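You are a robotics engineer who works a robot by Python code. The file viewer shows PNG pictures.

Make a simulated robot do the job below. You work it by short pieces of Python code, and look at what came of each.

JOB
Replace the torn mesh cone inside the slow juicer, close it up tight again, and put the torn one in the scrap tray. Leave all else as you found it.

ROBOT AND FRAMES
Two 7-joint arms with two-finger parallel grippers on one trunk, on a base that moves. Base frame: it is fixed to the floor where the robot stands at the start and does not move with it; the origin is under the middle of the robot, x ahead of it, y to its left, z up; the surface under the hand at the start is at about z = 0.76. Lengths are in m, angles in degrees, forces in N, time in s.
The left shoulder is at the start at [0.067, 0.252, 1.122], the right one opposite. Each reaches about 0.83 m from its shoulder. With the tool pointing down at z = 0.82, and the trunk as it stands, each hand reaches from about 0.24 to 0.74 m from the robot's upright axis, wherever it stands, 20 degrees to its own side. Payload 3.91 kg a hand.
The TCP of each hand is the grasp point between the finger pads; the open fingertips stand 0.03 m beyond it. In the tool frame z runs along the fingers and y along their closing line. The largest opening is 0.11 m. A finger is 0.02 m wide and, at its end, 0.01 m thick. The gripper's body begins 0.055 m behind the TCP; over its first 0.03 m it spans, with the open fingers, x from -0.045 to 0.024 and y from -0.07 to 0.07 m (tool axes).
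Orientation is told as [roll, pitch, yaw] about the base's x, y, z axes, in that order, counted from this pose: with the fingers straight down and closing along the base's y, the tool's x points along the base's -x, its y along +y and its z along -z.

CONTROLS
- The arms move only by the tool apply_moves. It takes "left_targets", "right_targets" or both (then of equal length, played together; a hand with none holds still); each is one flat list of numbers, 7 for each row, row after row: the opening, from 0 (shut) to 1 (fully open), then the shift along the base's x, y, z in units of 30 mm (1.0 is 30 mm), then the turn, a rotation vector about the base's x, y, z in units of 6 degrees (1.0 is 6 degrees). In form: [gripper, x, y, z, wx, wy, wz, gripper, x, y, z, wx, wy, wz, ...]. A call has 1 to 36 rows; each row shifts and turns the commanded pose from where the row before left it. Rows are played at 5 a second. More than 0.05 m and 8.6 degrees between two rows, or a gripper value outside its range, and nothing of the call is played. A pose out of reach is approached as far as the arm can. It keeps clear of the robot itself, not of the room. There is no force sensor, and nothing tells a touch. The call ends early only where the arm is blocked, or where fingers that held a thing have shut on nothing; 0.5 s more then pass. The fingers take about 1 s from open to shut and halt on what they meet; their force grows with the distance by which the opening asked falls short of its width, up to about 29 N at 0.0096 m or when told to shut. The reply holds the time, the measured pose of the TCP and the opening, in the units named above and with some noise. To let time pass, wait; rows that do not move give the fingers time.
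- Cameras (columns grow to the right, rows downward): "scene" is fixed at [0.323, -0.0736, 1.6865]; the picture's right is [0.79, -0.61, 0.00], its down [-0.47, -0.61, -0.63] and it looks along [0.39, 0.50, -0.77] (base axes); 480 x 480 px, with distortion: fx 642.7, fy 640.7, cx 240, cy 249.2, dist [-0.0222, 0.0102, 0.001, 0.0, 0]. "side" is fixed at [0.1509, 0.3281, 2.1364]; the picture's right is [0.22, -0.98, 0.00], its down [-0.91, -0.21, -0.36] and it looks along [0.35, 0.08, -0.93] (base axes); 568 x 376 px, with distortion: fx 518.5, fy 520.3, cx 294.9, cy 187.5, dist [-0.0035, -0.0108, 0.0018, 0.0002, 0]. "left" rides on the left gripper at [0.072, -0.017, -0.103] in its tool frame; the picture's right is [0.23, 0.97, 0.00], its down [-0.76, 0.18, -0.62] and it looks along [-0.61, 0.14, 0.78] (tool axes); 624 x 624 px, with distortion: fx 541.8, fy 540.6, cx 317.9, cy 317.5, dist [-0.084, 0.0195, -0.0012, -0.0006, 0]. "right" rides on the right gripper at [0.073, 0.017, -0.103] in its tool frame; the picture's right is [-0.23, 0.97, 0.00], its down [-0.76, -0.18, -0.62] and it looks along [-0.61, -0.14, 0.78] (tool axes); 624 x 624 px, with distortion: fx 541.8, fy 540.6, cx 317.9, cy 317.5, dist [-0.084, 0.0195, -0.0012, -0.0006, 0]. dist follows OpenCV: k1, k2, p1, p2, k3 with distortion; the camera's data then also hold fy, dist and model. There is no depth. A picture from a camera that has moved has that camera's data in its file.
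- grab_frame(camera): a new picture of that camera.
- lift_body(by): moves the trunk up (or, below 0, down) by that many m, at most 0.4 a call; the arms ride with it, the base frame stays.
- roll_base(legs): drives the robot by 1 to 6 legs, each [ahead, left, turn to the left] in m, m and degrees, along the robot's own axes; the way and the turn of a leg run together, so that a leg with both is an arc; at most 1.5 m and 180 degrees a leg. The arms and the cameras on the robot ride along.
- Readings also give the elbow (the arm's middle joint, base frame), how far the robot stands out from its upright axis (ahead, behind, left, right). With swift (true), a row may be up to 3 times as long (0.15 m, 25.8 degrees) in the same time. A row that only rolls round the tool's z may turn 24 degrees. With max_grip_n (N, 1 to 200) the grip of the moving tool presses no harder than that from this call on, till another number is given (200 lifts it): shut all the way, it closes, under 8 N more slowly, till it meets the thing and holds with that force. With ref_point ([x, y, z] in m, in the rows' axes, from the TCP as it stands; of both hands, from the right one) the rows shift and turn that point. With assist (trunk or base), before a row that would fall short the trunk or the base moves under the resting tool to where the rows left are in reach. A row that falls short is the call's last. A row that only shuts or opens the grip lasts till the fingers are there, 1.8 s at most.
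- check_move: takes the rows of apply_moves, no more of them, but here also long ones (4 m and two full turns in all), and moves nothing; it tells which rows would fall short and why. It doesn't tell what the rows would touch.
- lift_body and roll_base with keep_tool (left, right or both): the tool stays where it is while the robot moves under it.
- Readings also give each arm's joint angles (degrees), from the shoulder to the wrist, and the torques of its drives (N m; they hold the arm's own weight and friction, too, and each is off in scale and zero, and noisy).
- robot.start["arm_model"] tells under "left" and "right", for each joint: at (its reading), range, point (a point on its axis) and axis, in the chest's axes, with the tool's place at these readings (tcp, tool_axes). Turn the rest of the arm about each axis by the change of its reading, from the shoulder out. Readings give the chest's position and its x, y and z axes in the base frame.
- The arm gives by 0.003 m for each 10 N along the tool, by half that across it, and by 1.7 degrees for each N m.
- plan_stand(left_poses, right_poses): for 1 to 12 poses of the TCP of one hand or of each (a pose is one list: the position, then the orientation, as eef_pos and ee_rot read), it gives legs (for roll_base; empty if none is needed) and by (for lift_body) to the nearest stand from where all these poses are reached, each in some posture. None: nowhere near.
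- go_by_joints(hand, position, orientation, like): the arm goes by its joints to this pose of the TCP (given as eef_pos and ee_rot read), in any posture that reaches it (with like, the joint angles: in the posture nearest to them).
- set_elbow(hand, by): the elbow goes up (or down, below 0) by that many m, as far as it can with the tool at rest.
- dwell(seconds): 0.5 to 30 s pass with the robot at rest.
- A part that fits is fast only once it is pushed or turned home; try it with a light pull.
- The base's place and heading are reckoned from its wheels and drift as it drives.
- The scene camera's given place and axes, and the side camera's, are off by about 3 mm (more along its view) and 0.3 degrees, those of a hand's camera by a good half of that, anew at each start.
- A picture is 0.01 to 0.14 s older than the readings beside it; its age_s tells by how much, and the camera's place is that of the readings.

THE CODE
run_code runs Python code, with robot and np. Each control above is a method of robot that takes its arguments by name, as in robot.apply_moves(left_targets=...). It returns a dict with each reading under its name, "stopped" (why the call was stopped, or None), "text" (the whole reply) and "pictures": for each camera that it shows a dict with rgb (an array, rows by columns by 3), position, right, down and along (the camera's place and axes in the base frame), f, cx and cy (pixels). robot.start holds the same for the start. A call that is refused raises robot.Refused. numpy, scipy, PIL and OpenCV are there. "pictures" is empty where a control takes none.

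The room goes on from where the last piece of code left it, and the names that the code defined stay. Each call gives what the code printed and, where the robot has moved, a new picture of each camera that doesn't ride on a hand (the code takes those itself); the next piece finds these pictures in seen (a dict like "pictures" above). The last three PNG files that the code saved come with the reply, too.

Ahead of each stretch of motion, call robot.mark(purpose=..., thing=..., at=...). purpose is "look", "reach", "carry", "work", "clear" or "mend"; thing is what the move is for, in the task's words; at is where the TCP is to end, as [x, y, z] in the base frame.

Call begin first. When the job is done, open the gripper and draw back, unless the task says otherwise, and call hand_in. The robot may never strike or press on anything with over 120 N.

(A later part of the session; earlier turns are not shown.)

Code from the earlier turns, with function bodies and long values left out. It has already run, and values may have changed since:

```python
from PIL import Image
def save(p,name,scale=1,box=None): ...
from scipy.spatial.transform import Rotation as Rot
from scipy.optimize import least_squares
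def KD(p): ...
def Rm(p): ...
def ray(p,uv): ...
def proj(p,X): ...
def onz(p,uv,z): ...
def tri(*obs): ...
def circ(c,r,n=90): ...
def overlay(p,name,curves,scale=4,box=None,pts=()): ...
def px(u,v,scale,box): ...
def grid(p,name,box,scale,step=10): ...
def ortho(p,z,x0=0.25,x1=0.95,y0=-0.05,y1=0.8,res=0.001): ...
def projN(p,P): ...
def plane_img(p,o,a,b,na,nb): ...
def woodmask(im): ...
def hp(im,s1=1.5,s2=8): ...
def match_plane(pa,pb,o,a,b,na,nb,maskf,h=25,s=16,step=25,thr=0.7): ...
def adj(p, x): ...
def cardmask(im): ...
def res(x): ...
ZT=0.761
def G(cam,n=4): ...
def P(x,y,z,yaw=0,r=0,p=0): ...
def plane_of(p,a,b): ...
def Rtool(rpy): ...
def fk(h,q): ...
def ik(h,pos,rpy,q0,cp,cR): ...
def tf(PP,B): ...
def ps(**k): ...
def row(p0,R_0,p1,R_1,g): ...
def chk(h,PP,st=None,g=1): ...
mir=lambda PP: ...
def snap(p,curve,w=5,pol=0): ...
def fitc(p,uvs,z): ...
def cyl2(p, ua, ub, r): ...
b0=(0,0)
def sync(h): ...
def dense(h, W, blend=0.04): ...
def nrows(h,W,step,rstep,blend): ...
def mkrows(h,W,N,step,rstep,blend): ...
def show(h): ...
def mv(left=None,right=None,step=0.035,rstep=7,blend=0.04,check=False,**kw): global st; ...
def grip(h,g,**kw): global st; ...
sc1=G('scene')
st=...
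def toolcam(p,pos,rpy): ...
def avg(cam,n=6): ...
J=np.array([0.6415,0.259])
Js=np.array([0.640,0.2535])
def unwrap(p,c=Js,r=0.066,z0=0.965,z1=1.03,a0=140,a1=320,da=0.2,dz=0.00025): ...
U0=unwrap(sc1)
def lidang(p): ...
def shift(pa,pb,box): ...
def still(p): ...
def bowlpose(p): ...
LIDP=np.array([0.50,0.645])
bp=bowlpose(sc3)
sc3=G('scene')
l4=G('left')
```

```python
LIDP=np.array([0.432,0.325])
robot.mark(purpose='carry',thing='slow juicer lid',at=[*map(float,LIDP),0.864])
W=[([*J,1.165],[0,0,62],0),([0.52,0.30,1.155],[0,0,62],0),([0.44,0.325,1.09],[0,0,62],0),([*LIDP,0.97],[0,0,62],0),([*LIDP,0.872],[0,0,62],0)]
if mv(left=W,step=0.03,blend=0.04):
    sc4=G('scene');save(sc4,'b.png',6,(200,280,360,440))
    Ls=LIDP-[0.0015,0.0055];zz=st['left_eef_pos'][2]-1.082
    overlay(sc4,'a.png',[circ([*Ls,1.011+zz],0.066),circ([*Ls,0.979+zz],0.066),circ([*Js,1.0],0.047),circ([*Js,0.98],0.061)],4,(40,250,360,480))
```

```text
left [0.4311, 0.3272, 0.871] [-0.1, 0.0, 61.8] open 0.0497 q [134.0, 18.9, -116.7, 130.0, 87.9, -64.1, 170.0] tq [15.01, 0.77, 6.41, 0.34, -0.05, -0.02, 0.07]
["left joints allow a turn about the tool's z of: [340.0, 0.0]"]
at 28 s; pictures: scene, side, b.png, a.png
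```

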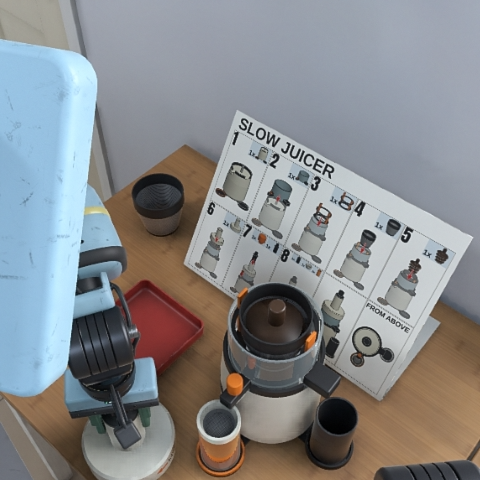

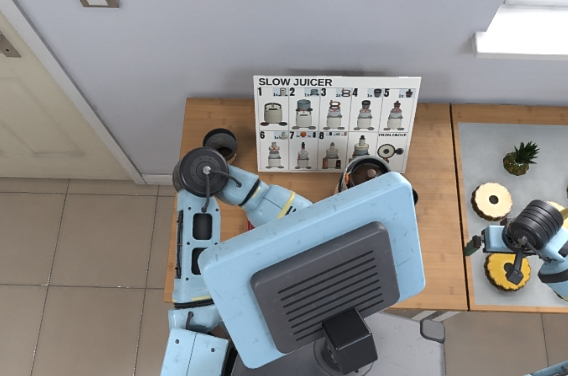

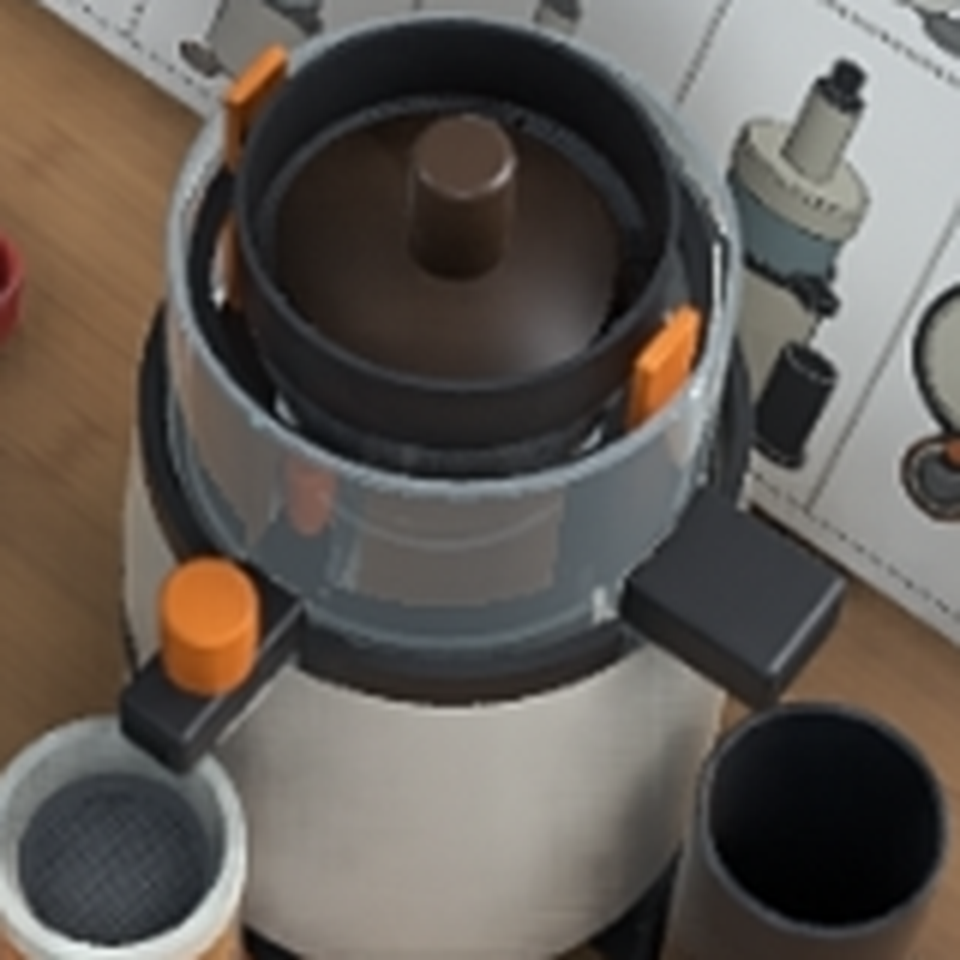

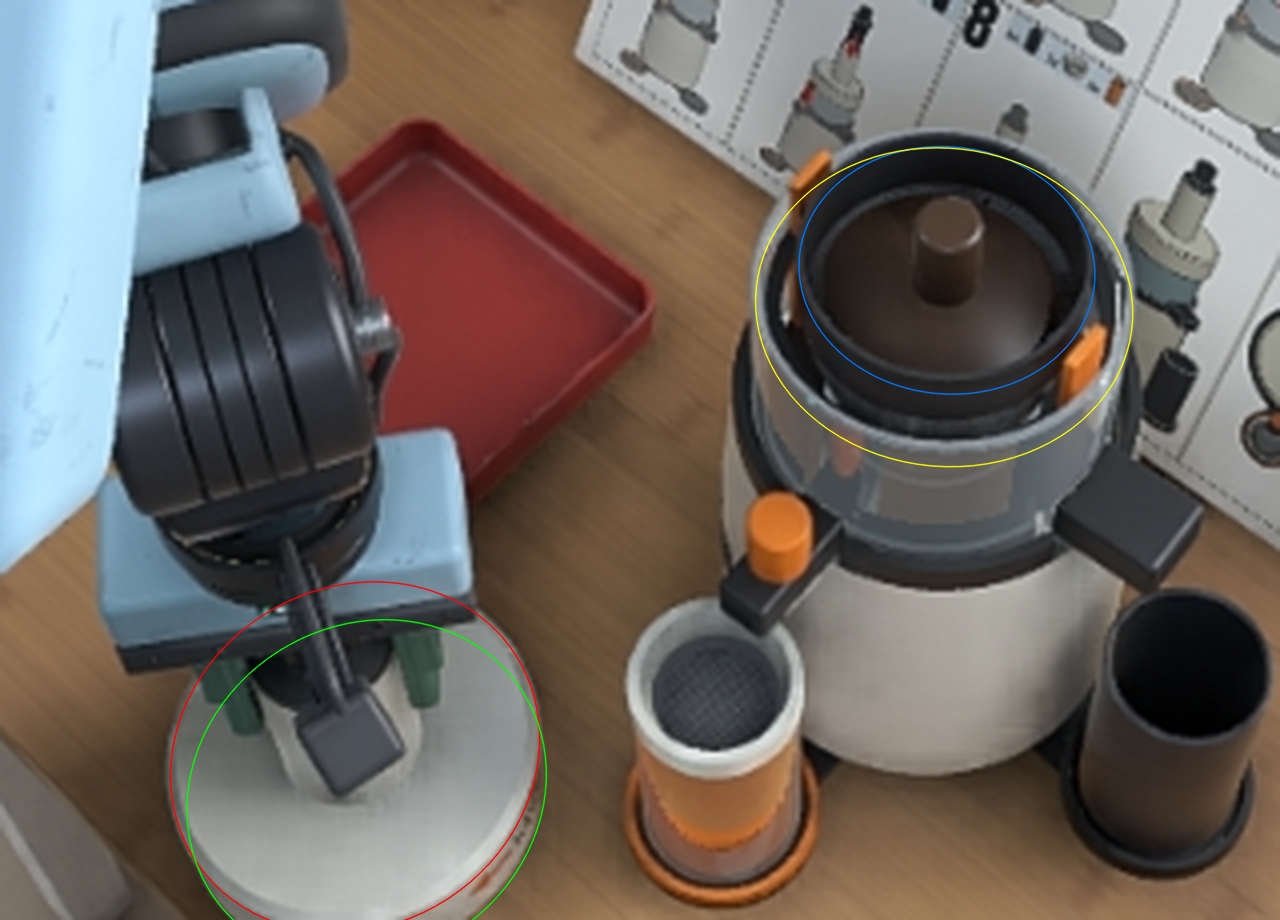

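```python
mv(left=[([*LIDP,0.8635],[0,0,61],0)],step=0.004)
for z,r in ((1.010,0.047),):
    print(fitc(sc4,[px(*u,6,(200,280)) for u in [(237,205),(300,75),(450,22),(600,70),(680,205),(620,335),(465,394),(300,335)]],z))
for z in (1.01,1.02,1.03,1.035): print(z,onz(sc4,px(464,155,6,(200,280)),z))
for z in (0.99,0.995,1.0): print(z,onz(sc4,px(459,238,6,(200,280)),z))
for z in (1.005,1.01,1.015): 
    a,b=onz(sc4,px(256,77,6,(200,280)),z),onz(sc4,px(668,340,6,(200,280)),z);print(z,a,b,(a+b)/2,np.degrees(np.arctan2(*(a-b)[1::-1])))
```

```text
left [0.4318, 0.3252, 0.8639] [0.0, 0.1, 60.8] open 0.0497 q [133.0, 18.5, -117.2, 129.3, 87.1, -63.8, 169.1] tq [14.17, -0.03, 5.36, -0.58, 0.08, 0.16, 0.0]
["left joints allow a turn about the tool's z of: [340.0, 0.0]"]
(array([0.6378, 0.2522, 0.0464]), np.float64(0.00022003732314493027))
1.01 [0.6464 0.2605 1.01  ]
1.02 [0.6416 0.2555 1.02  ]
1.03 [0.6369 0.2506 1.03  ]
1.035 [0.6345 0.2481 1.035 ]
0.99 [0.6412 0.2545 0.99  ]
0.995 [0.639  0.2522 0.995 ]
1.0 [0.6367 0.2498 1.    ]
1.005 [0.6263 0.3062 1.005 ] [0.6524 0.2019 1.005 ] [0.6393 0.254  1.005 ] 104.04999477051567
1.01 [0.6241 0.3034 1.01  ] [0.65   0.1999 1.01  ] [0.637  0.2516 1.01  ] 104.04999477051565
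1.015 [0.6219 0.3006 1.015 ] [0.6476 0.1979 1.015 ] [0.6347 0.2492 1.015 ] 104.04999477051562
at 29 s; pictures: scene, side
```

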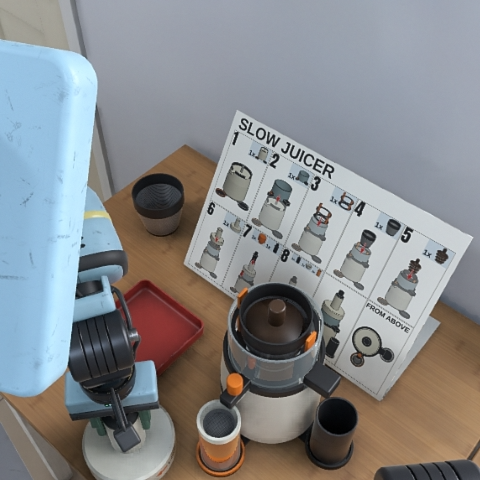

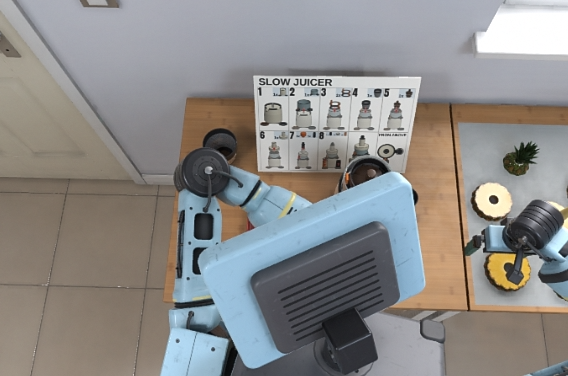

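```python
l5=G('left')
robot.mark(purpose='clear',thing='slow juicer lid',at=[*map(float,LIDP),0.96])
grip('left',0.68)
l6=G('left');st_lid=st
print('lid shift in hand picture',shift(l5,l6,(270,215,350,260)),shift(l5,l6,(490,60,530,130)))
robot.mark(purpose='reach',thing='auger',at=[*map(float,J),1.028])
mv(left=[([*LIDP,0.99],[0,0,52],0.68),([0.53,0.295,1.09],[0,0,10],0.5),([0.625,0.264,1.09],[0,0,-30],0.45)],step=0.035,rstep=8,blend=0.045)
l7=G('left')
def im(J): return [circ([*J,1.024],0.0105),circ([*J,0.993],0.0105),circ([*J,1.007],0.047),circ([*J,0.99],0.061)]
overlay(l7,'a.png',im(J),2)
sc5=G('scene');overlay(sc5,'b.png',[circ([*Ls,0.793],0.066),circ([*Ls,0.908],0.0145)]+im(Js),4,(40,250,360,480))
```

```text
left [0.4318, 0.3252, 0.8625] [0.0, 0.1, 60.8] open 0.0748 q [132.9, 18.5, -117.3, 129.3, 87.0, -63.8, 169.1] tq [14.78, -0.14, 5.44, 0.14, -0.16, 0.14, 0.08]
lid shift in hand picture (0.5, 2.75, 1.0) (1.0, 0.0, 1.0)
left [0.6235, 0.2648, 1.0897] [0.1, 0.0, -30.0] open 0.0496 q [137.1, 8.9, -89.8, 76.6, 107.6, -97.4, 39.0] tq [18.88, 1.6, 6.72, -1.7, 0.03, 0.12, 0.06]
["left joints allow a turn about the tool's z of: [210.0, -160.0]"]
at 33 s; pictures: scene, side, a.png, b.png
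```

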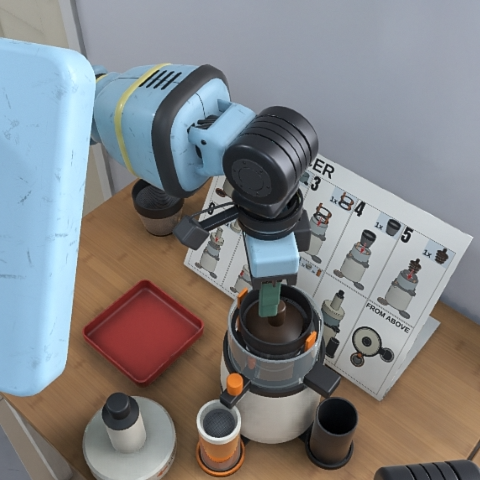

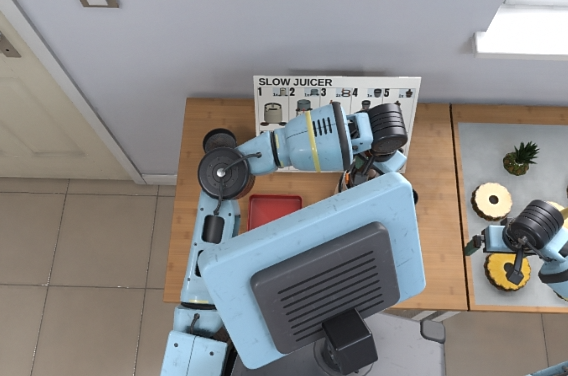

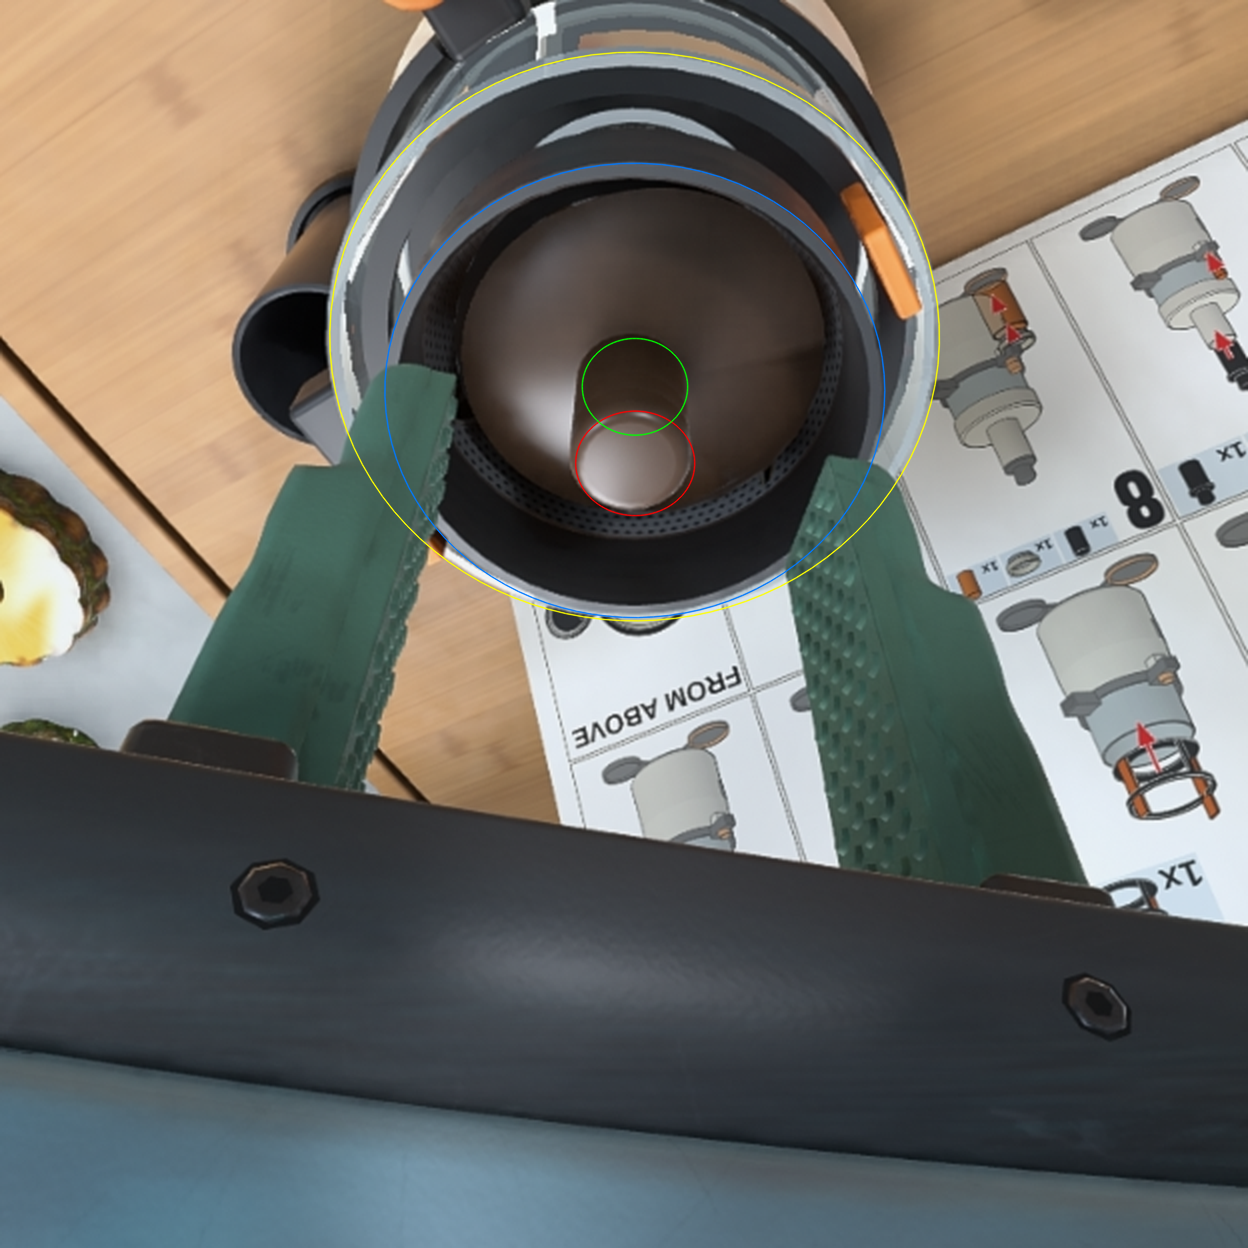

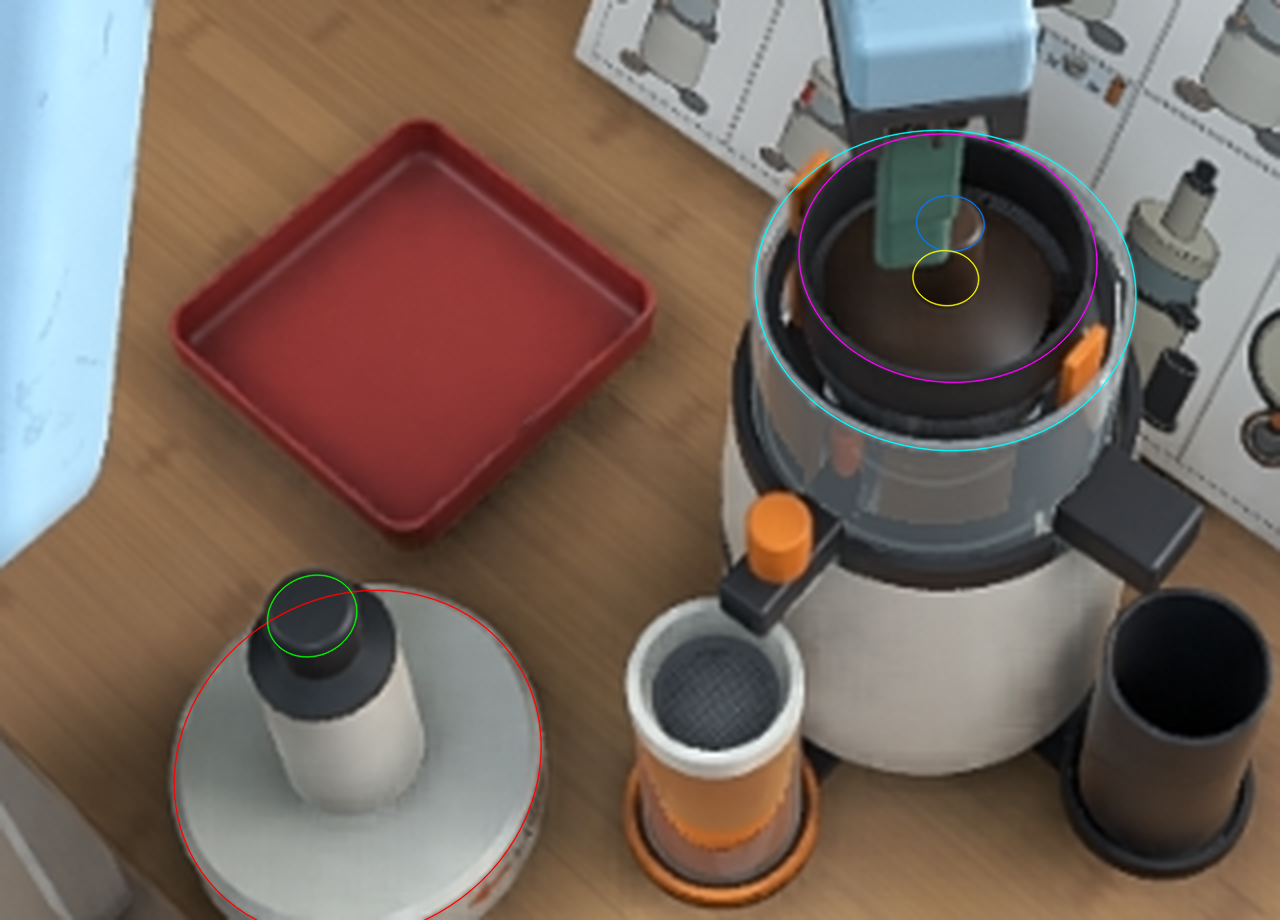

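```python
print(onz(l7,px(632,462,2,b0),1.024))
A0=np.array([0.6412,0.2587])
mv(left=[([*A0,1.075],[0,0,-30],0.4),([*A0,1.029],[0,0,-30],0.4)],step=0.022,blend=0.012)
l8=G('left')
grip('left',0)
l9=G('left');st_aug=st
AP=np.array([0.575,0.64])
robot.mark(purpose='carry',thing='auger',at=[*map(float,AP),0.868])
mv(left=[([*A0,1.050],[0,0,-30],0)],step=0.008)
l10=G('left');sc6=G('scene');print(bowlpose(sc6))
overlay(l10,'a.png',im(J),1.5);overlay(sc6,'b.png',im(Js),5,(200,230,360,440));overlay(l8,'c.png',im(J),1.5)
```

```text
[0.6409 0.2587 1.024 ]
left [0.6386, 0.2591, 1.0307] [0.1, 0.0, -30.0] open 0.0436 q [132.1, 7.8, -93.3, 75.7, 103.8, -92.2, 37.9] tq [19.23, 1.31, 6.81, -1.3, -0.14, 0.17, 0.09]
["left joints allow a turn about the tool's z of: [210.0, -140.0]"]
left [0.6388, 0.2594, 1.0303] [0.1, 0.0, -30.0] open 0.0213 q [132.1, 7.8, -93.3, 75.7, 103.7, -92.2, 37.9] tq [19.55, 0.68, 7.2, -1.46, 0.08, 0.09, 0.03]
left [0.6395, 0.2589, 1.0504] [0.1, 0.0, -30.0] open 0.0212 q [134.2, 7.3, -92.9, 74.1, 105.5, -93.6, 37.1] tq [20.35, 1.78, 6.97, -1.3, 0.01, 0.11, 0.01]
["left joints allow a turn about the tool's z of: [210.0, -140.0]"]
('bowl turn,dz', array([ 1.8, -0.5]), array([-0.23, -0.11,  0.77,  0.31]))
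at 36 s; pictures: scene, side, a.png, b.png, c.png
```

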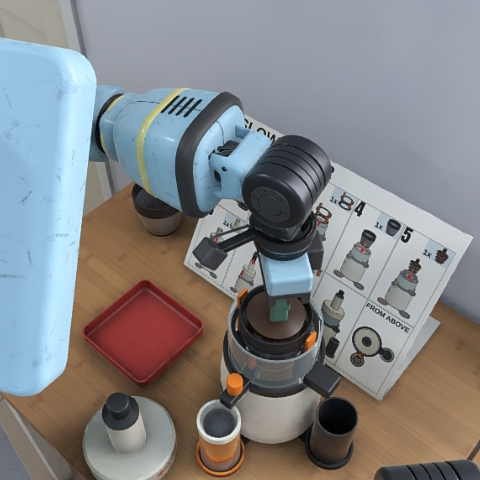

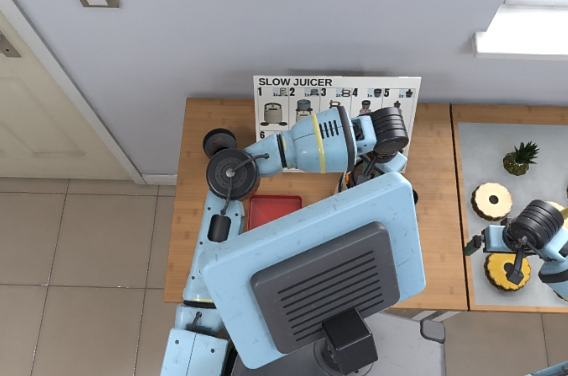

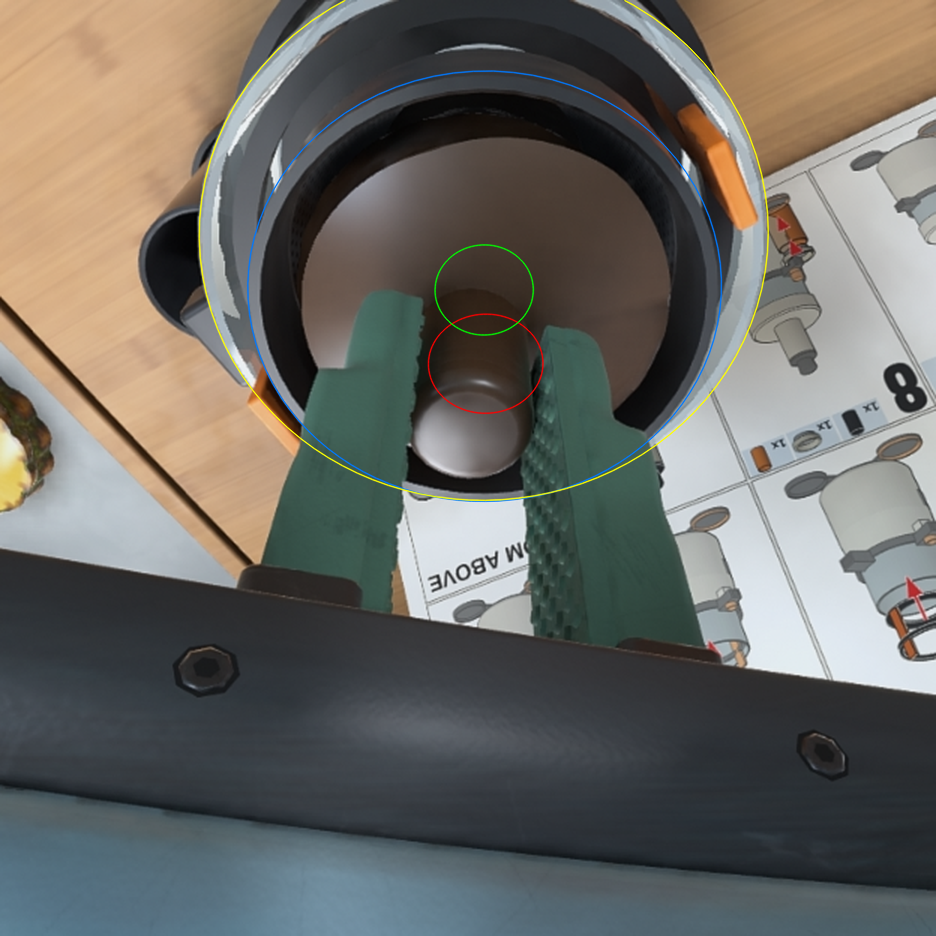

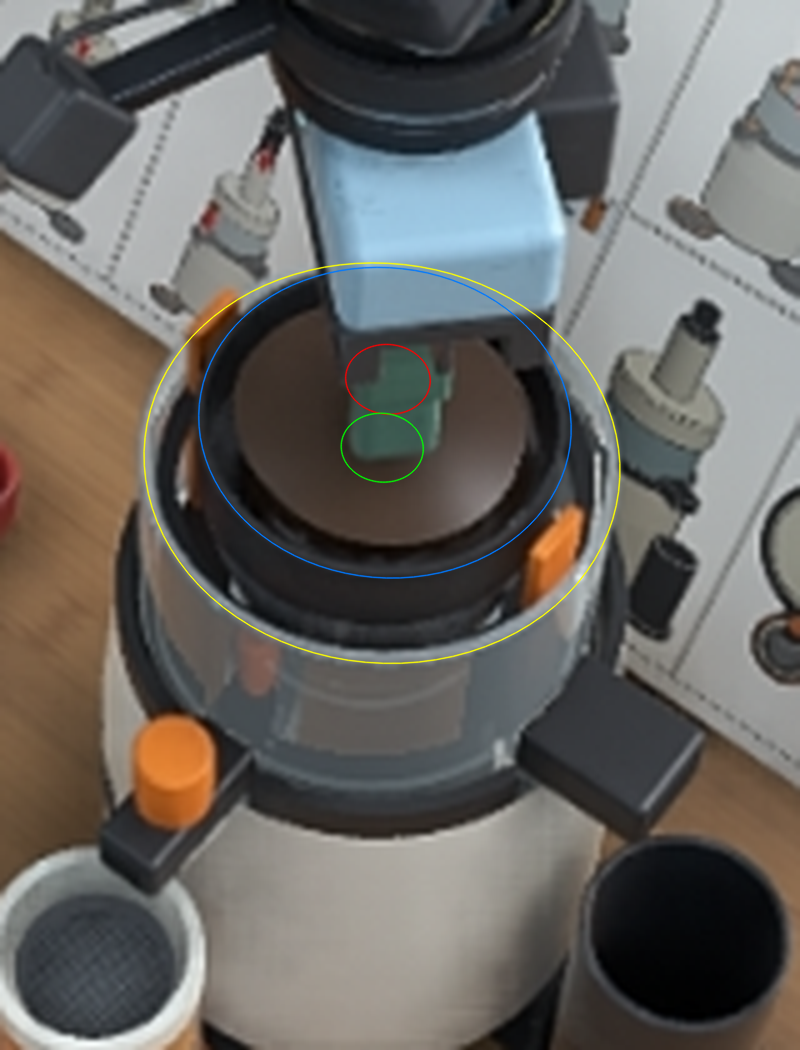

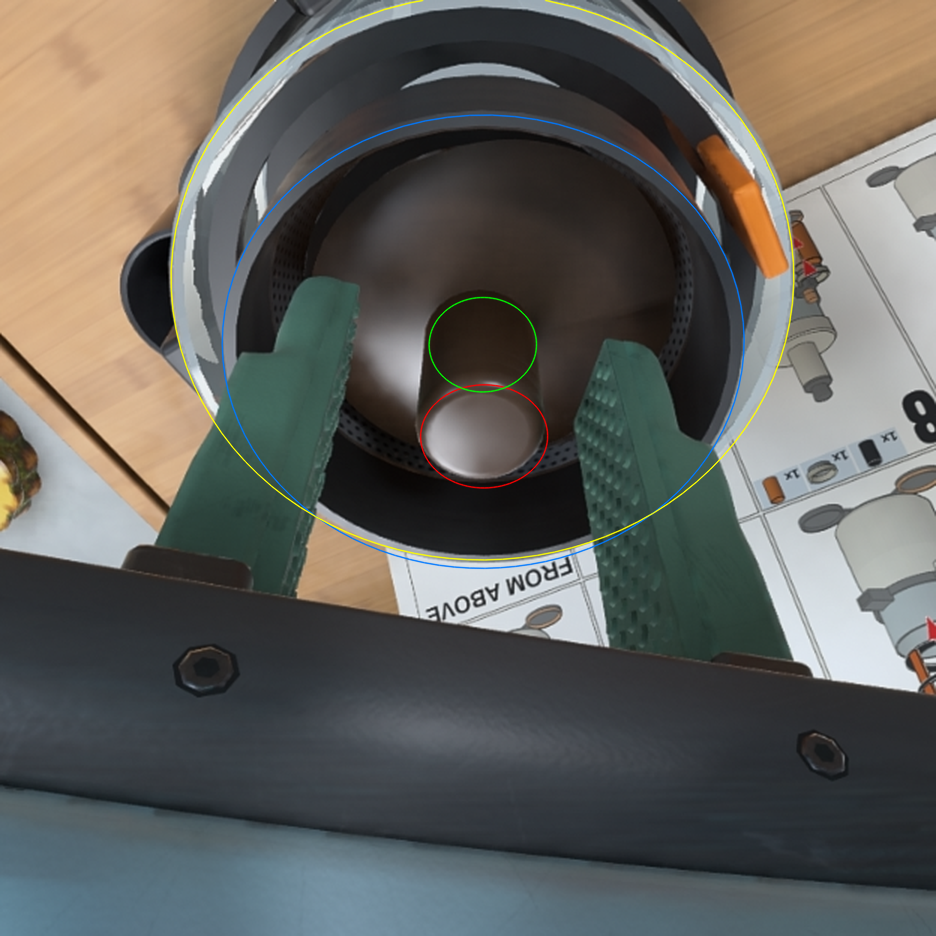

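```python
mv(left=[([*A0,1.145],[0,0,-30],0)],step=0.025)
sc7=G('scene');l11=G('left');print(bowlpose(sc7))
dz=st['left_eef_pos'][2]-1.030
overlay(sc7,'a.png',[circ([*Js,0.92+dz],0.022)]+im(Js)[2:],6,(200,200,360,410));overlay(l11,'b.png',im(J)[2:],1.5)
```

```text
left [0.6392, 0.2586, 1.1452] [0.1, 0.0, -30.0] open 0.0212 q [141.6, 4.1, -88.5, 64.2, 110.1, -102.8, 32.8] tq [20.48, 2.15, 6.65, -2.57, -0.11, -0.04, 0.03]
["left joints allow a turn about the tool's z of: [200.0, -160.0]"]
('bowl turn,dz', array([ 1.8, -0.5]), array([-0.23, -0.11,  0.77,  0.31]))
at 37 s; pictures: scene, side, a.png, b.png
```

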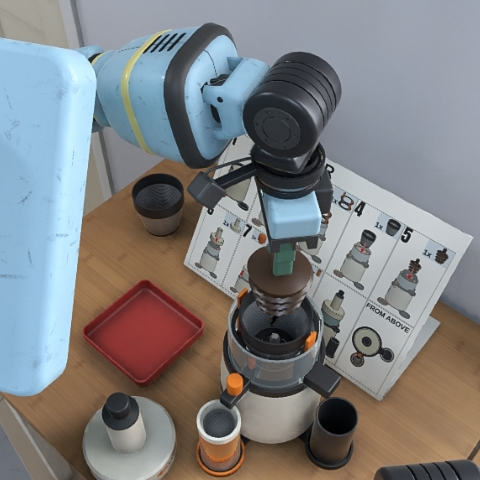

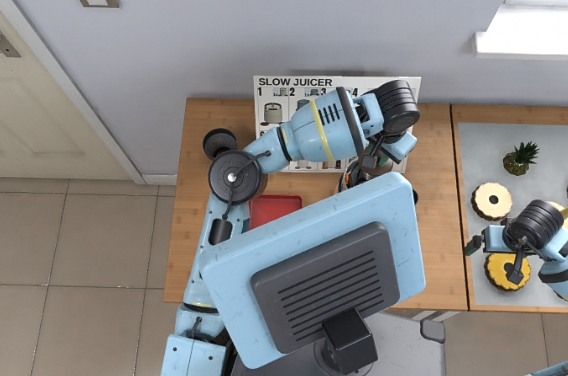

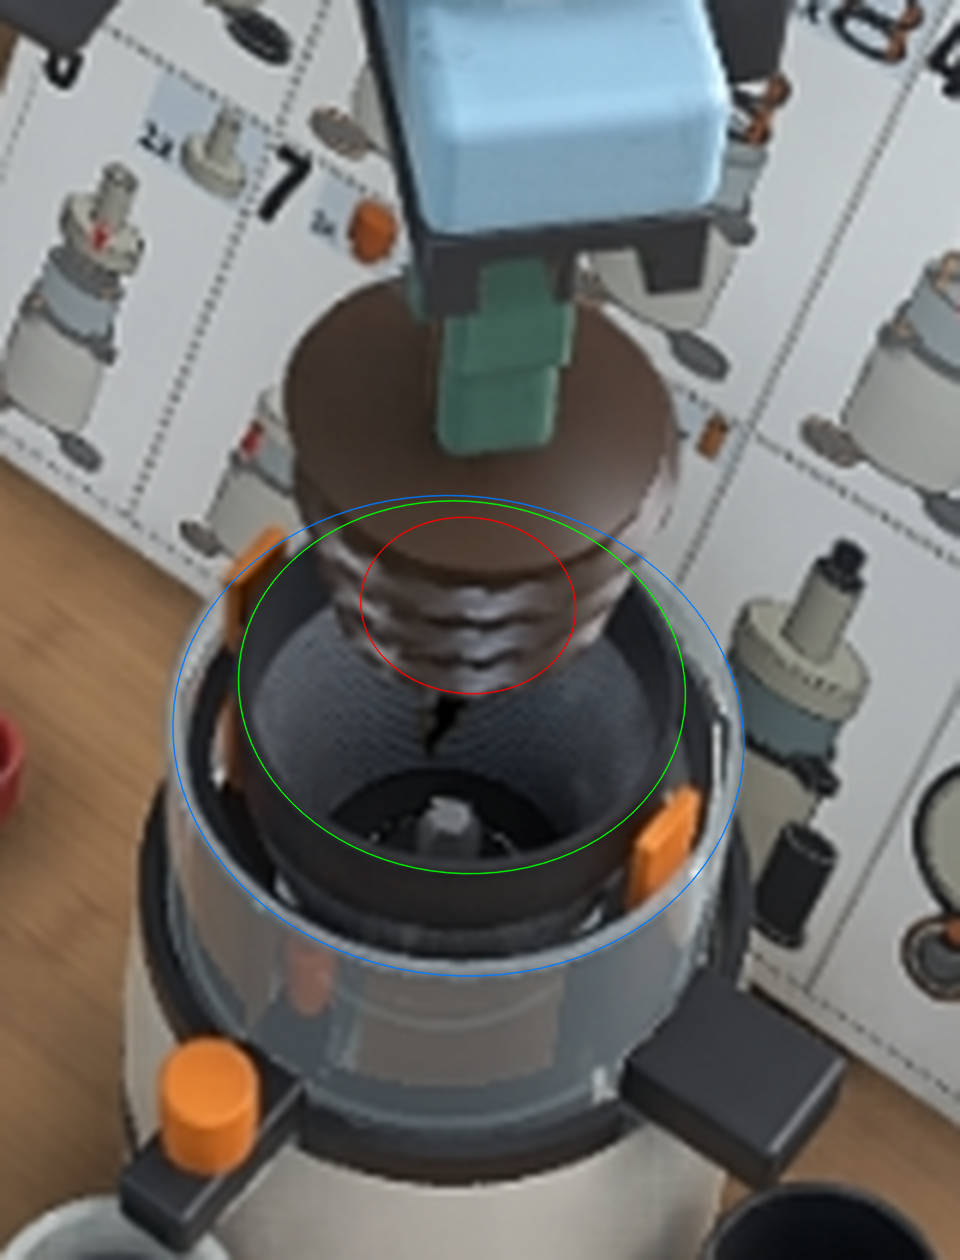

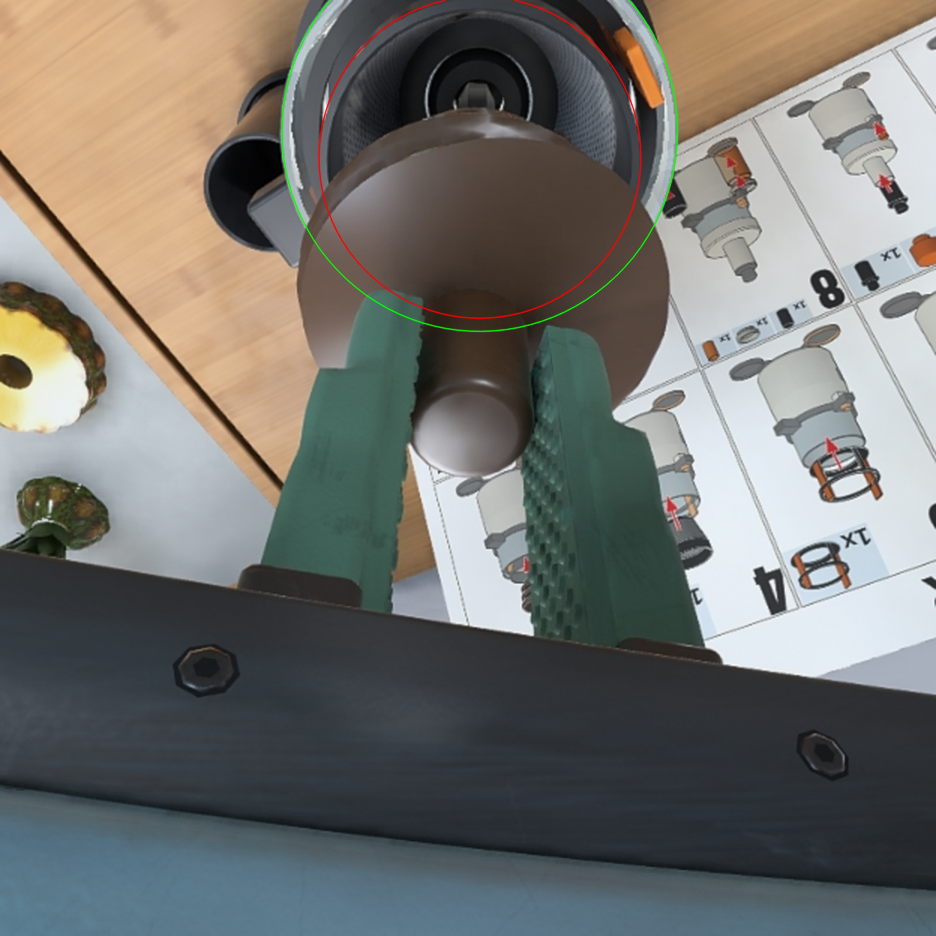

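```python
ok=mv(left=[([0.60,0.45,1.13],[0,0,-30],0),([*AP,1.0],[0,0,-30],0),([*AP,0.882],[0,0,-30],0)],
      right=[([0.56,0.09,1.10],[0,0,-5],1),([0.630,0.258,1.09],[0,0,-30],1)],step=0.035,blend=0.06)
if ok:
    sc8=G('scene');l12=G('left');r3=G('right')
    OFF=J-Js;As=AP-OFF;dz=st['left_eef_pos'][2]-1.030
    overlay(sc8,'a.png',[circ([*As,0.92+dz],0.022),circ([*As,ZT],0.022)],6,(60,160,220,320));overlay(r3,'b.png',im(J)[2:],2);save(l12,'c.png',1.5)
```

```text
left [0.5748, 0.6407, 0.8826] [0.1, 0.0, -30.0] open 0.0212 q [118.7, 68.3, -99.4, 108.4, 87.3, -81.5, 10.4] tq [13.53, 0.29, 8.06, 0.87, -0.11, 0.07, 0.05]
right [0.6303, 0.2601, 1.0889] [-0.1, 0.0, -30.1] open 0.1099 q [135.0, 8.7, -87.0, 75.1, -75.0, 99.6, -81.8] tq [17.88, 1.61, 7.98, -0.89, -0.32, -0.19, -0.14]
["left joints allow a turn about the tool's z of: [180.0, -160.0]", "right joints allow a turn about the tool's z of: [280.0, -90.0]"]
at 41 s; pictures: scene, side, a.png, b.png, c.png
```

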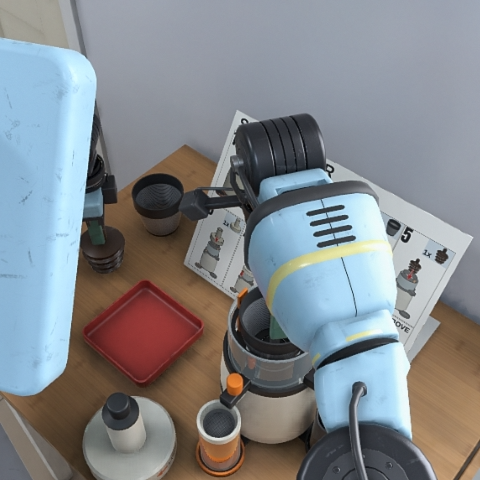

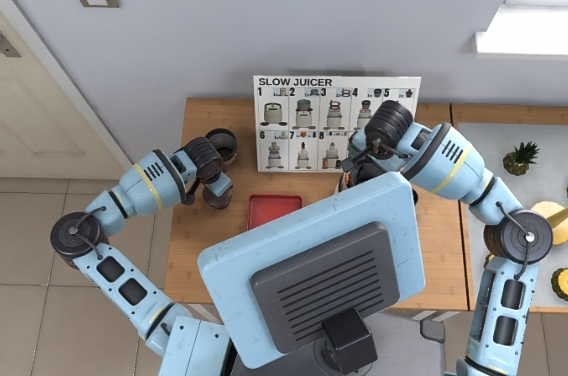

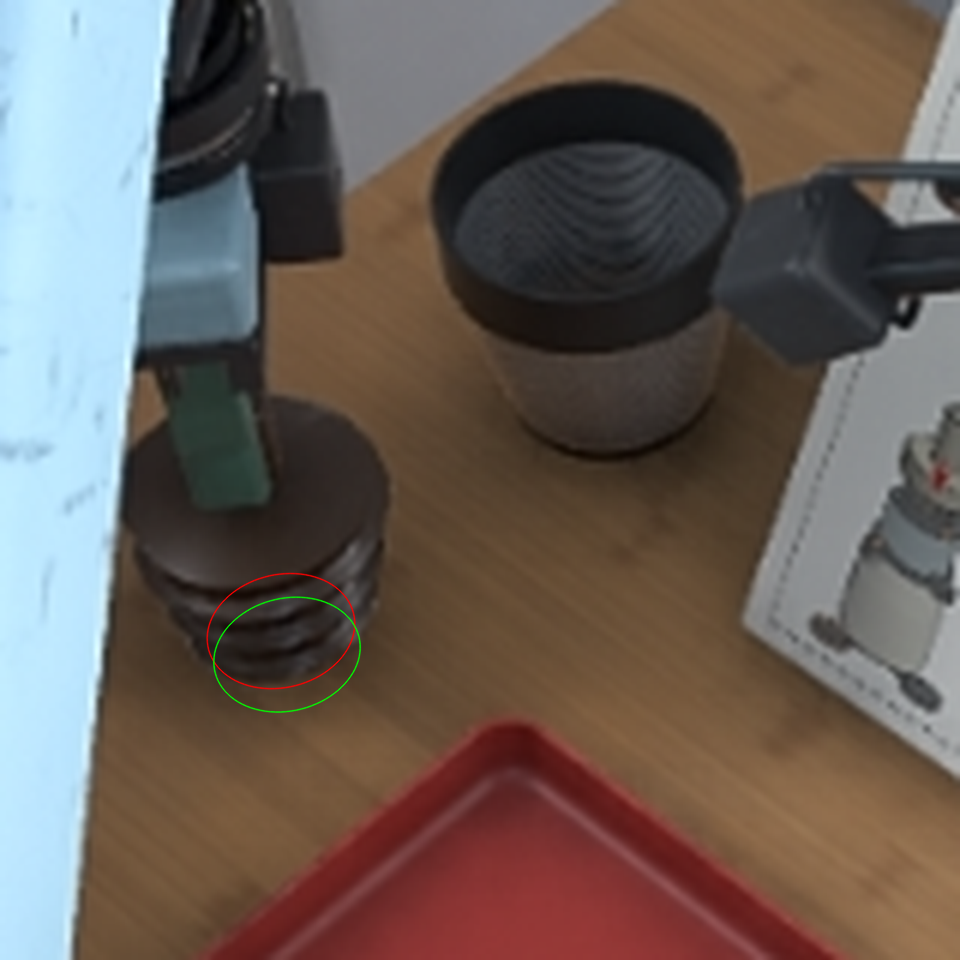

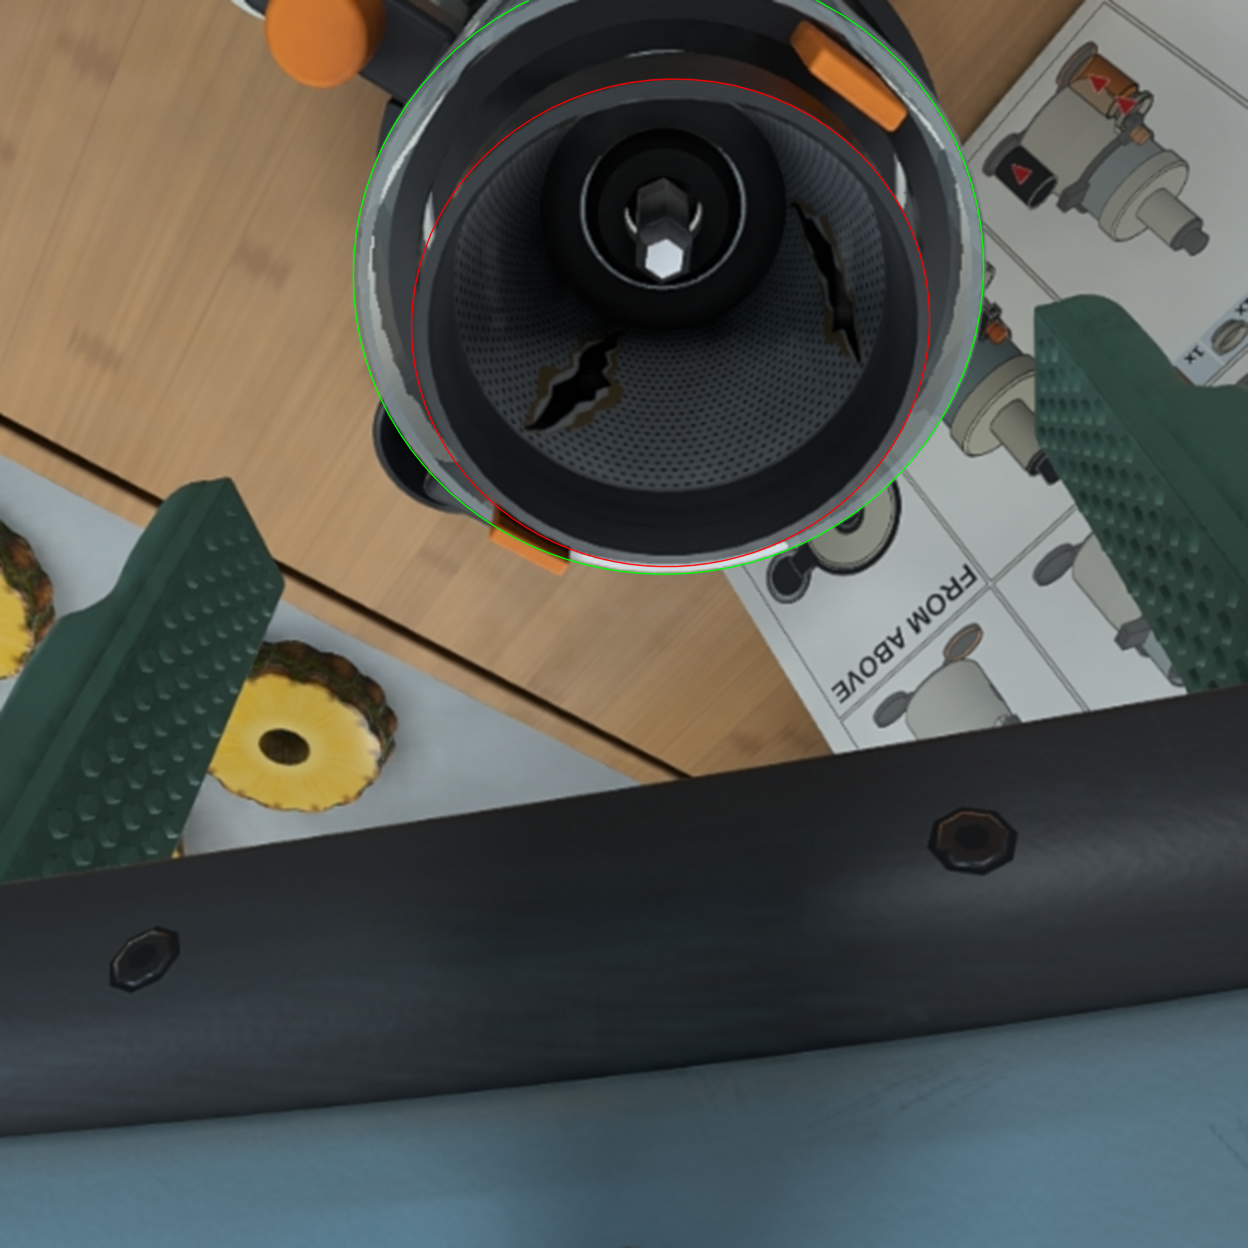

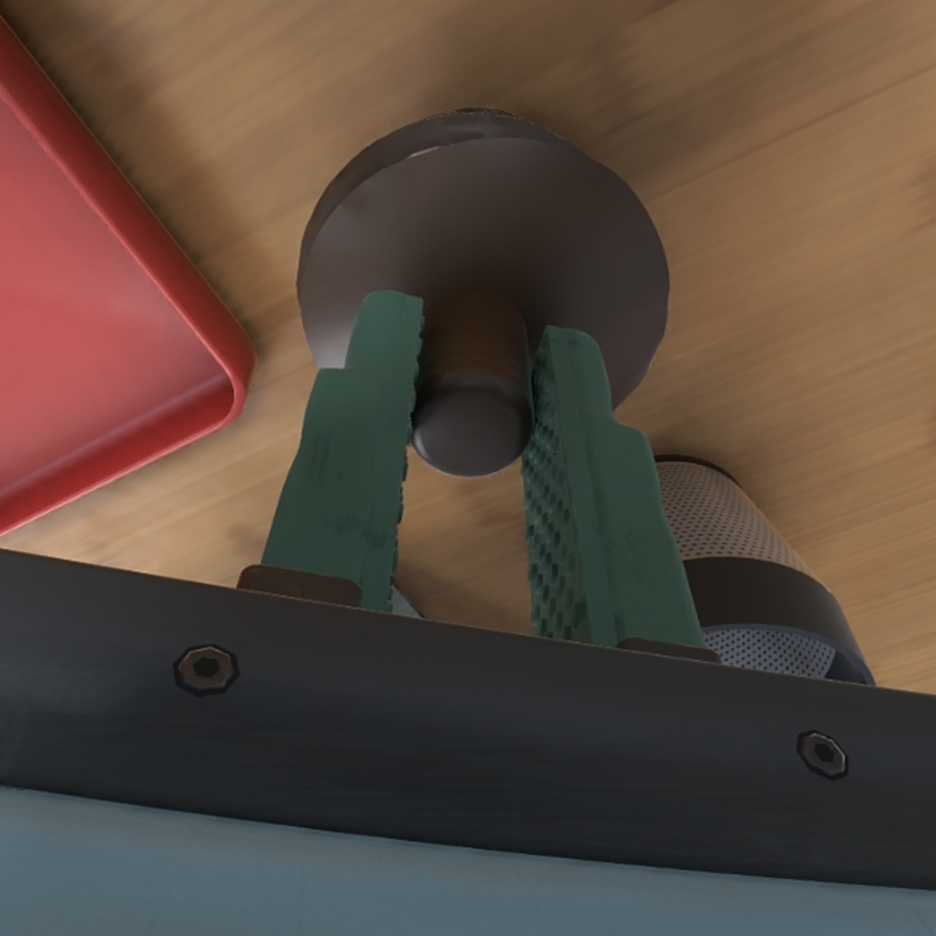

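```python
def jac(h,s):
    q=np.array(s[h+'_joint angles'],float);cR=np.array(s['chest axes']).T;p0=fk(h,q)[0];Jm=[]
    for i in range(7):
        d=np.zeros(7);d[i]=0.01;Jm.append(cR@(fk(h,q+d)[0]-p0)/np.radians(0.01))
    return np.array(Jm)
def force(h,s0,s1):
    # change of the force that the hand exerts
    dt=np.array(s1[h+'_joint torques'])-np.array(s0[h+'_joint torques']);w=np.array([1,1,1,1,3,3,3.])
    return np.linalg.lstsq(jac(h,s1)*w[:,None],dt*w,rcond=None)[0]
s_free=st
for z in (0.870,0.867,0.8645,0.862):
    mv(left=[([*AP,z],[0,0,-30],0)],step=0.005)
    F=force('left',s_free,st);print(z,F)
    if F[2]<-3.5: break
l13=G('left');sc9=G('scene');save(sc9,'a.png',6,(60,160,220,320));print(shift(l12,l13,(285,250,345,315)),shift(l12,l13,(240,85,380,130)))
```

```text
left [0.5762, 0.6403, 0.8694] [0.1, 0.0, -30.0] open 0.0212 q [117.6, 67.7, -100.8, 107.6, 86.4, -79.5, 10.4] tq [13.98, -0.11, 7.91, 0.68, -0.09, 0.03, 0.09]
["left joints allow a turn about the tool's z of: [180.0, -160.0]"]
0.87 [ 0.0132 -0.1007  0.4614]
left [0.5755, 0.6411, 0.8691] [0.1, -0.1, -30.0] open 0.0212 q [117.3, 67.8, -100.8, 107.5, 86.3, -79.3, 10.3] tq [11.65, -0.64, 6.55, 0.2, 0.01, 0.13, -0.02]
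["left joints allow a turn about the tool's z of: [180.0, -160.0]"]
0.867 [ 0.4839 -0.7314 -5.106 ]
(0.0, 0.25, 0.99) (-0.25, 0.0, 0.98)
at 43 s; pictures: scene, side, a.png
```

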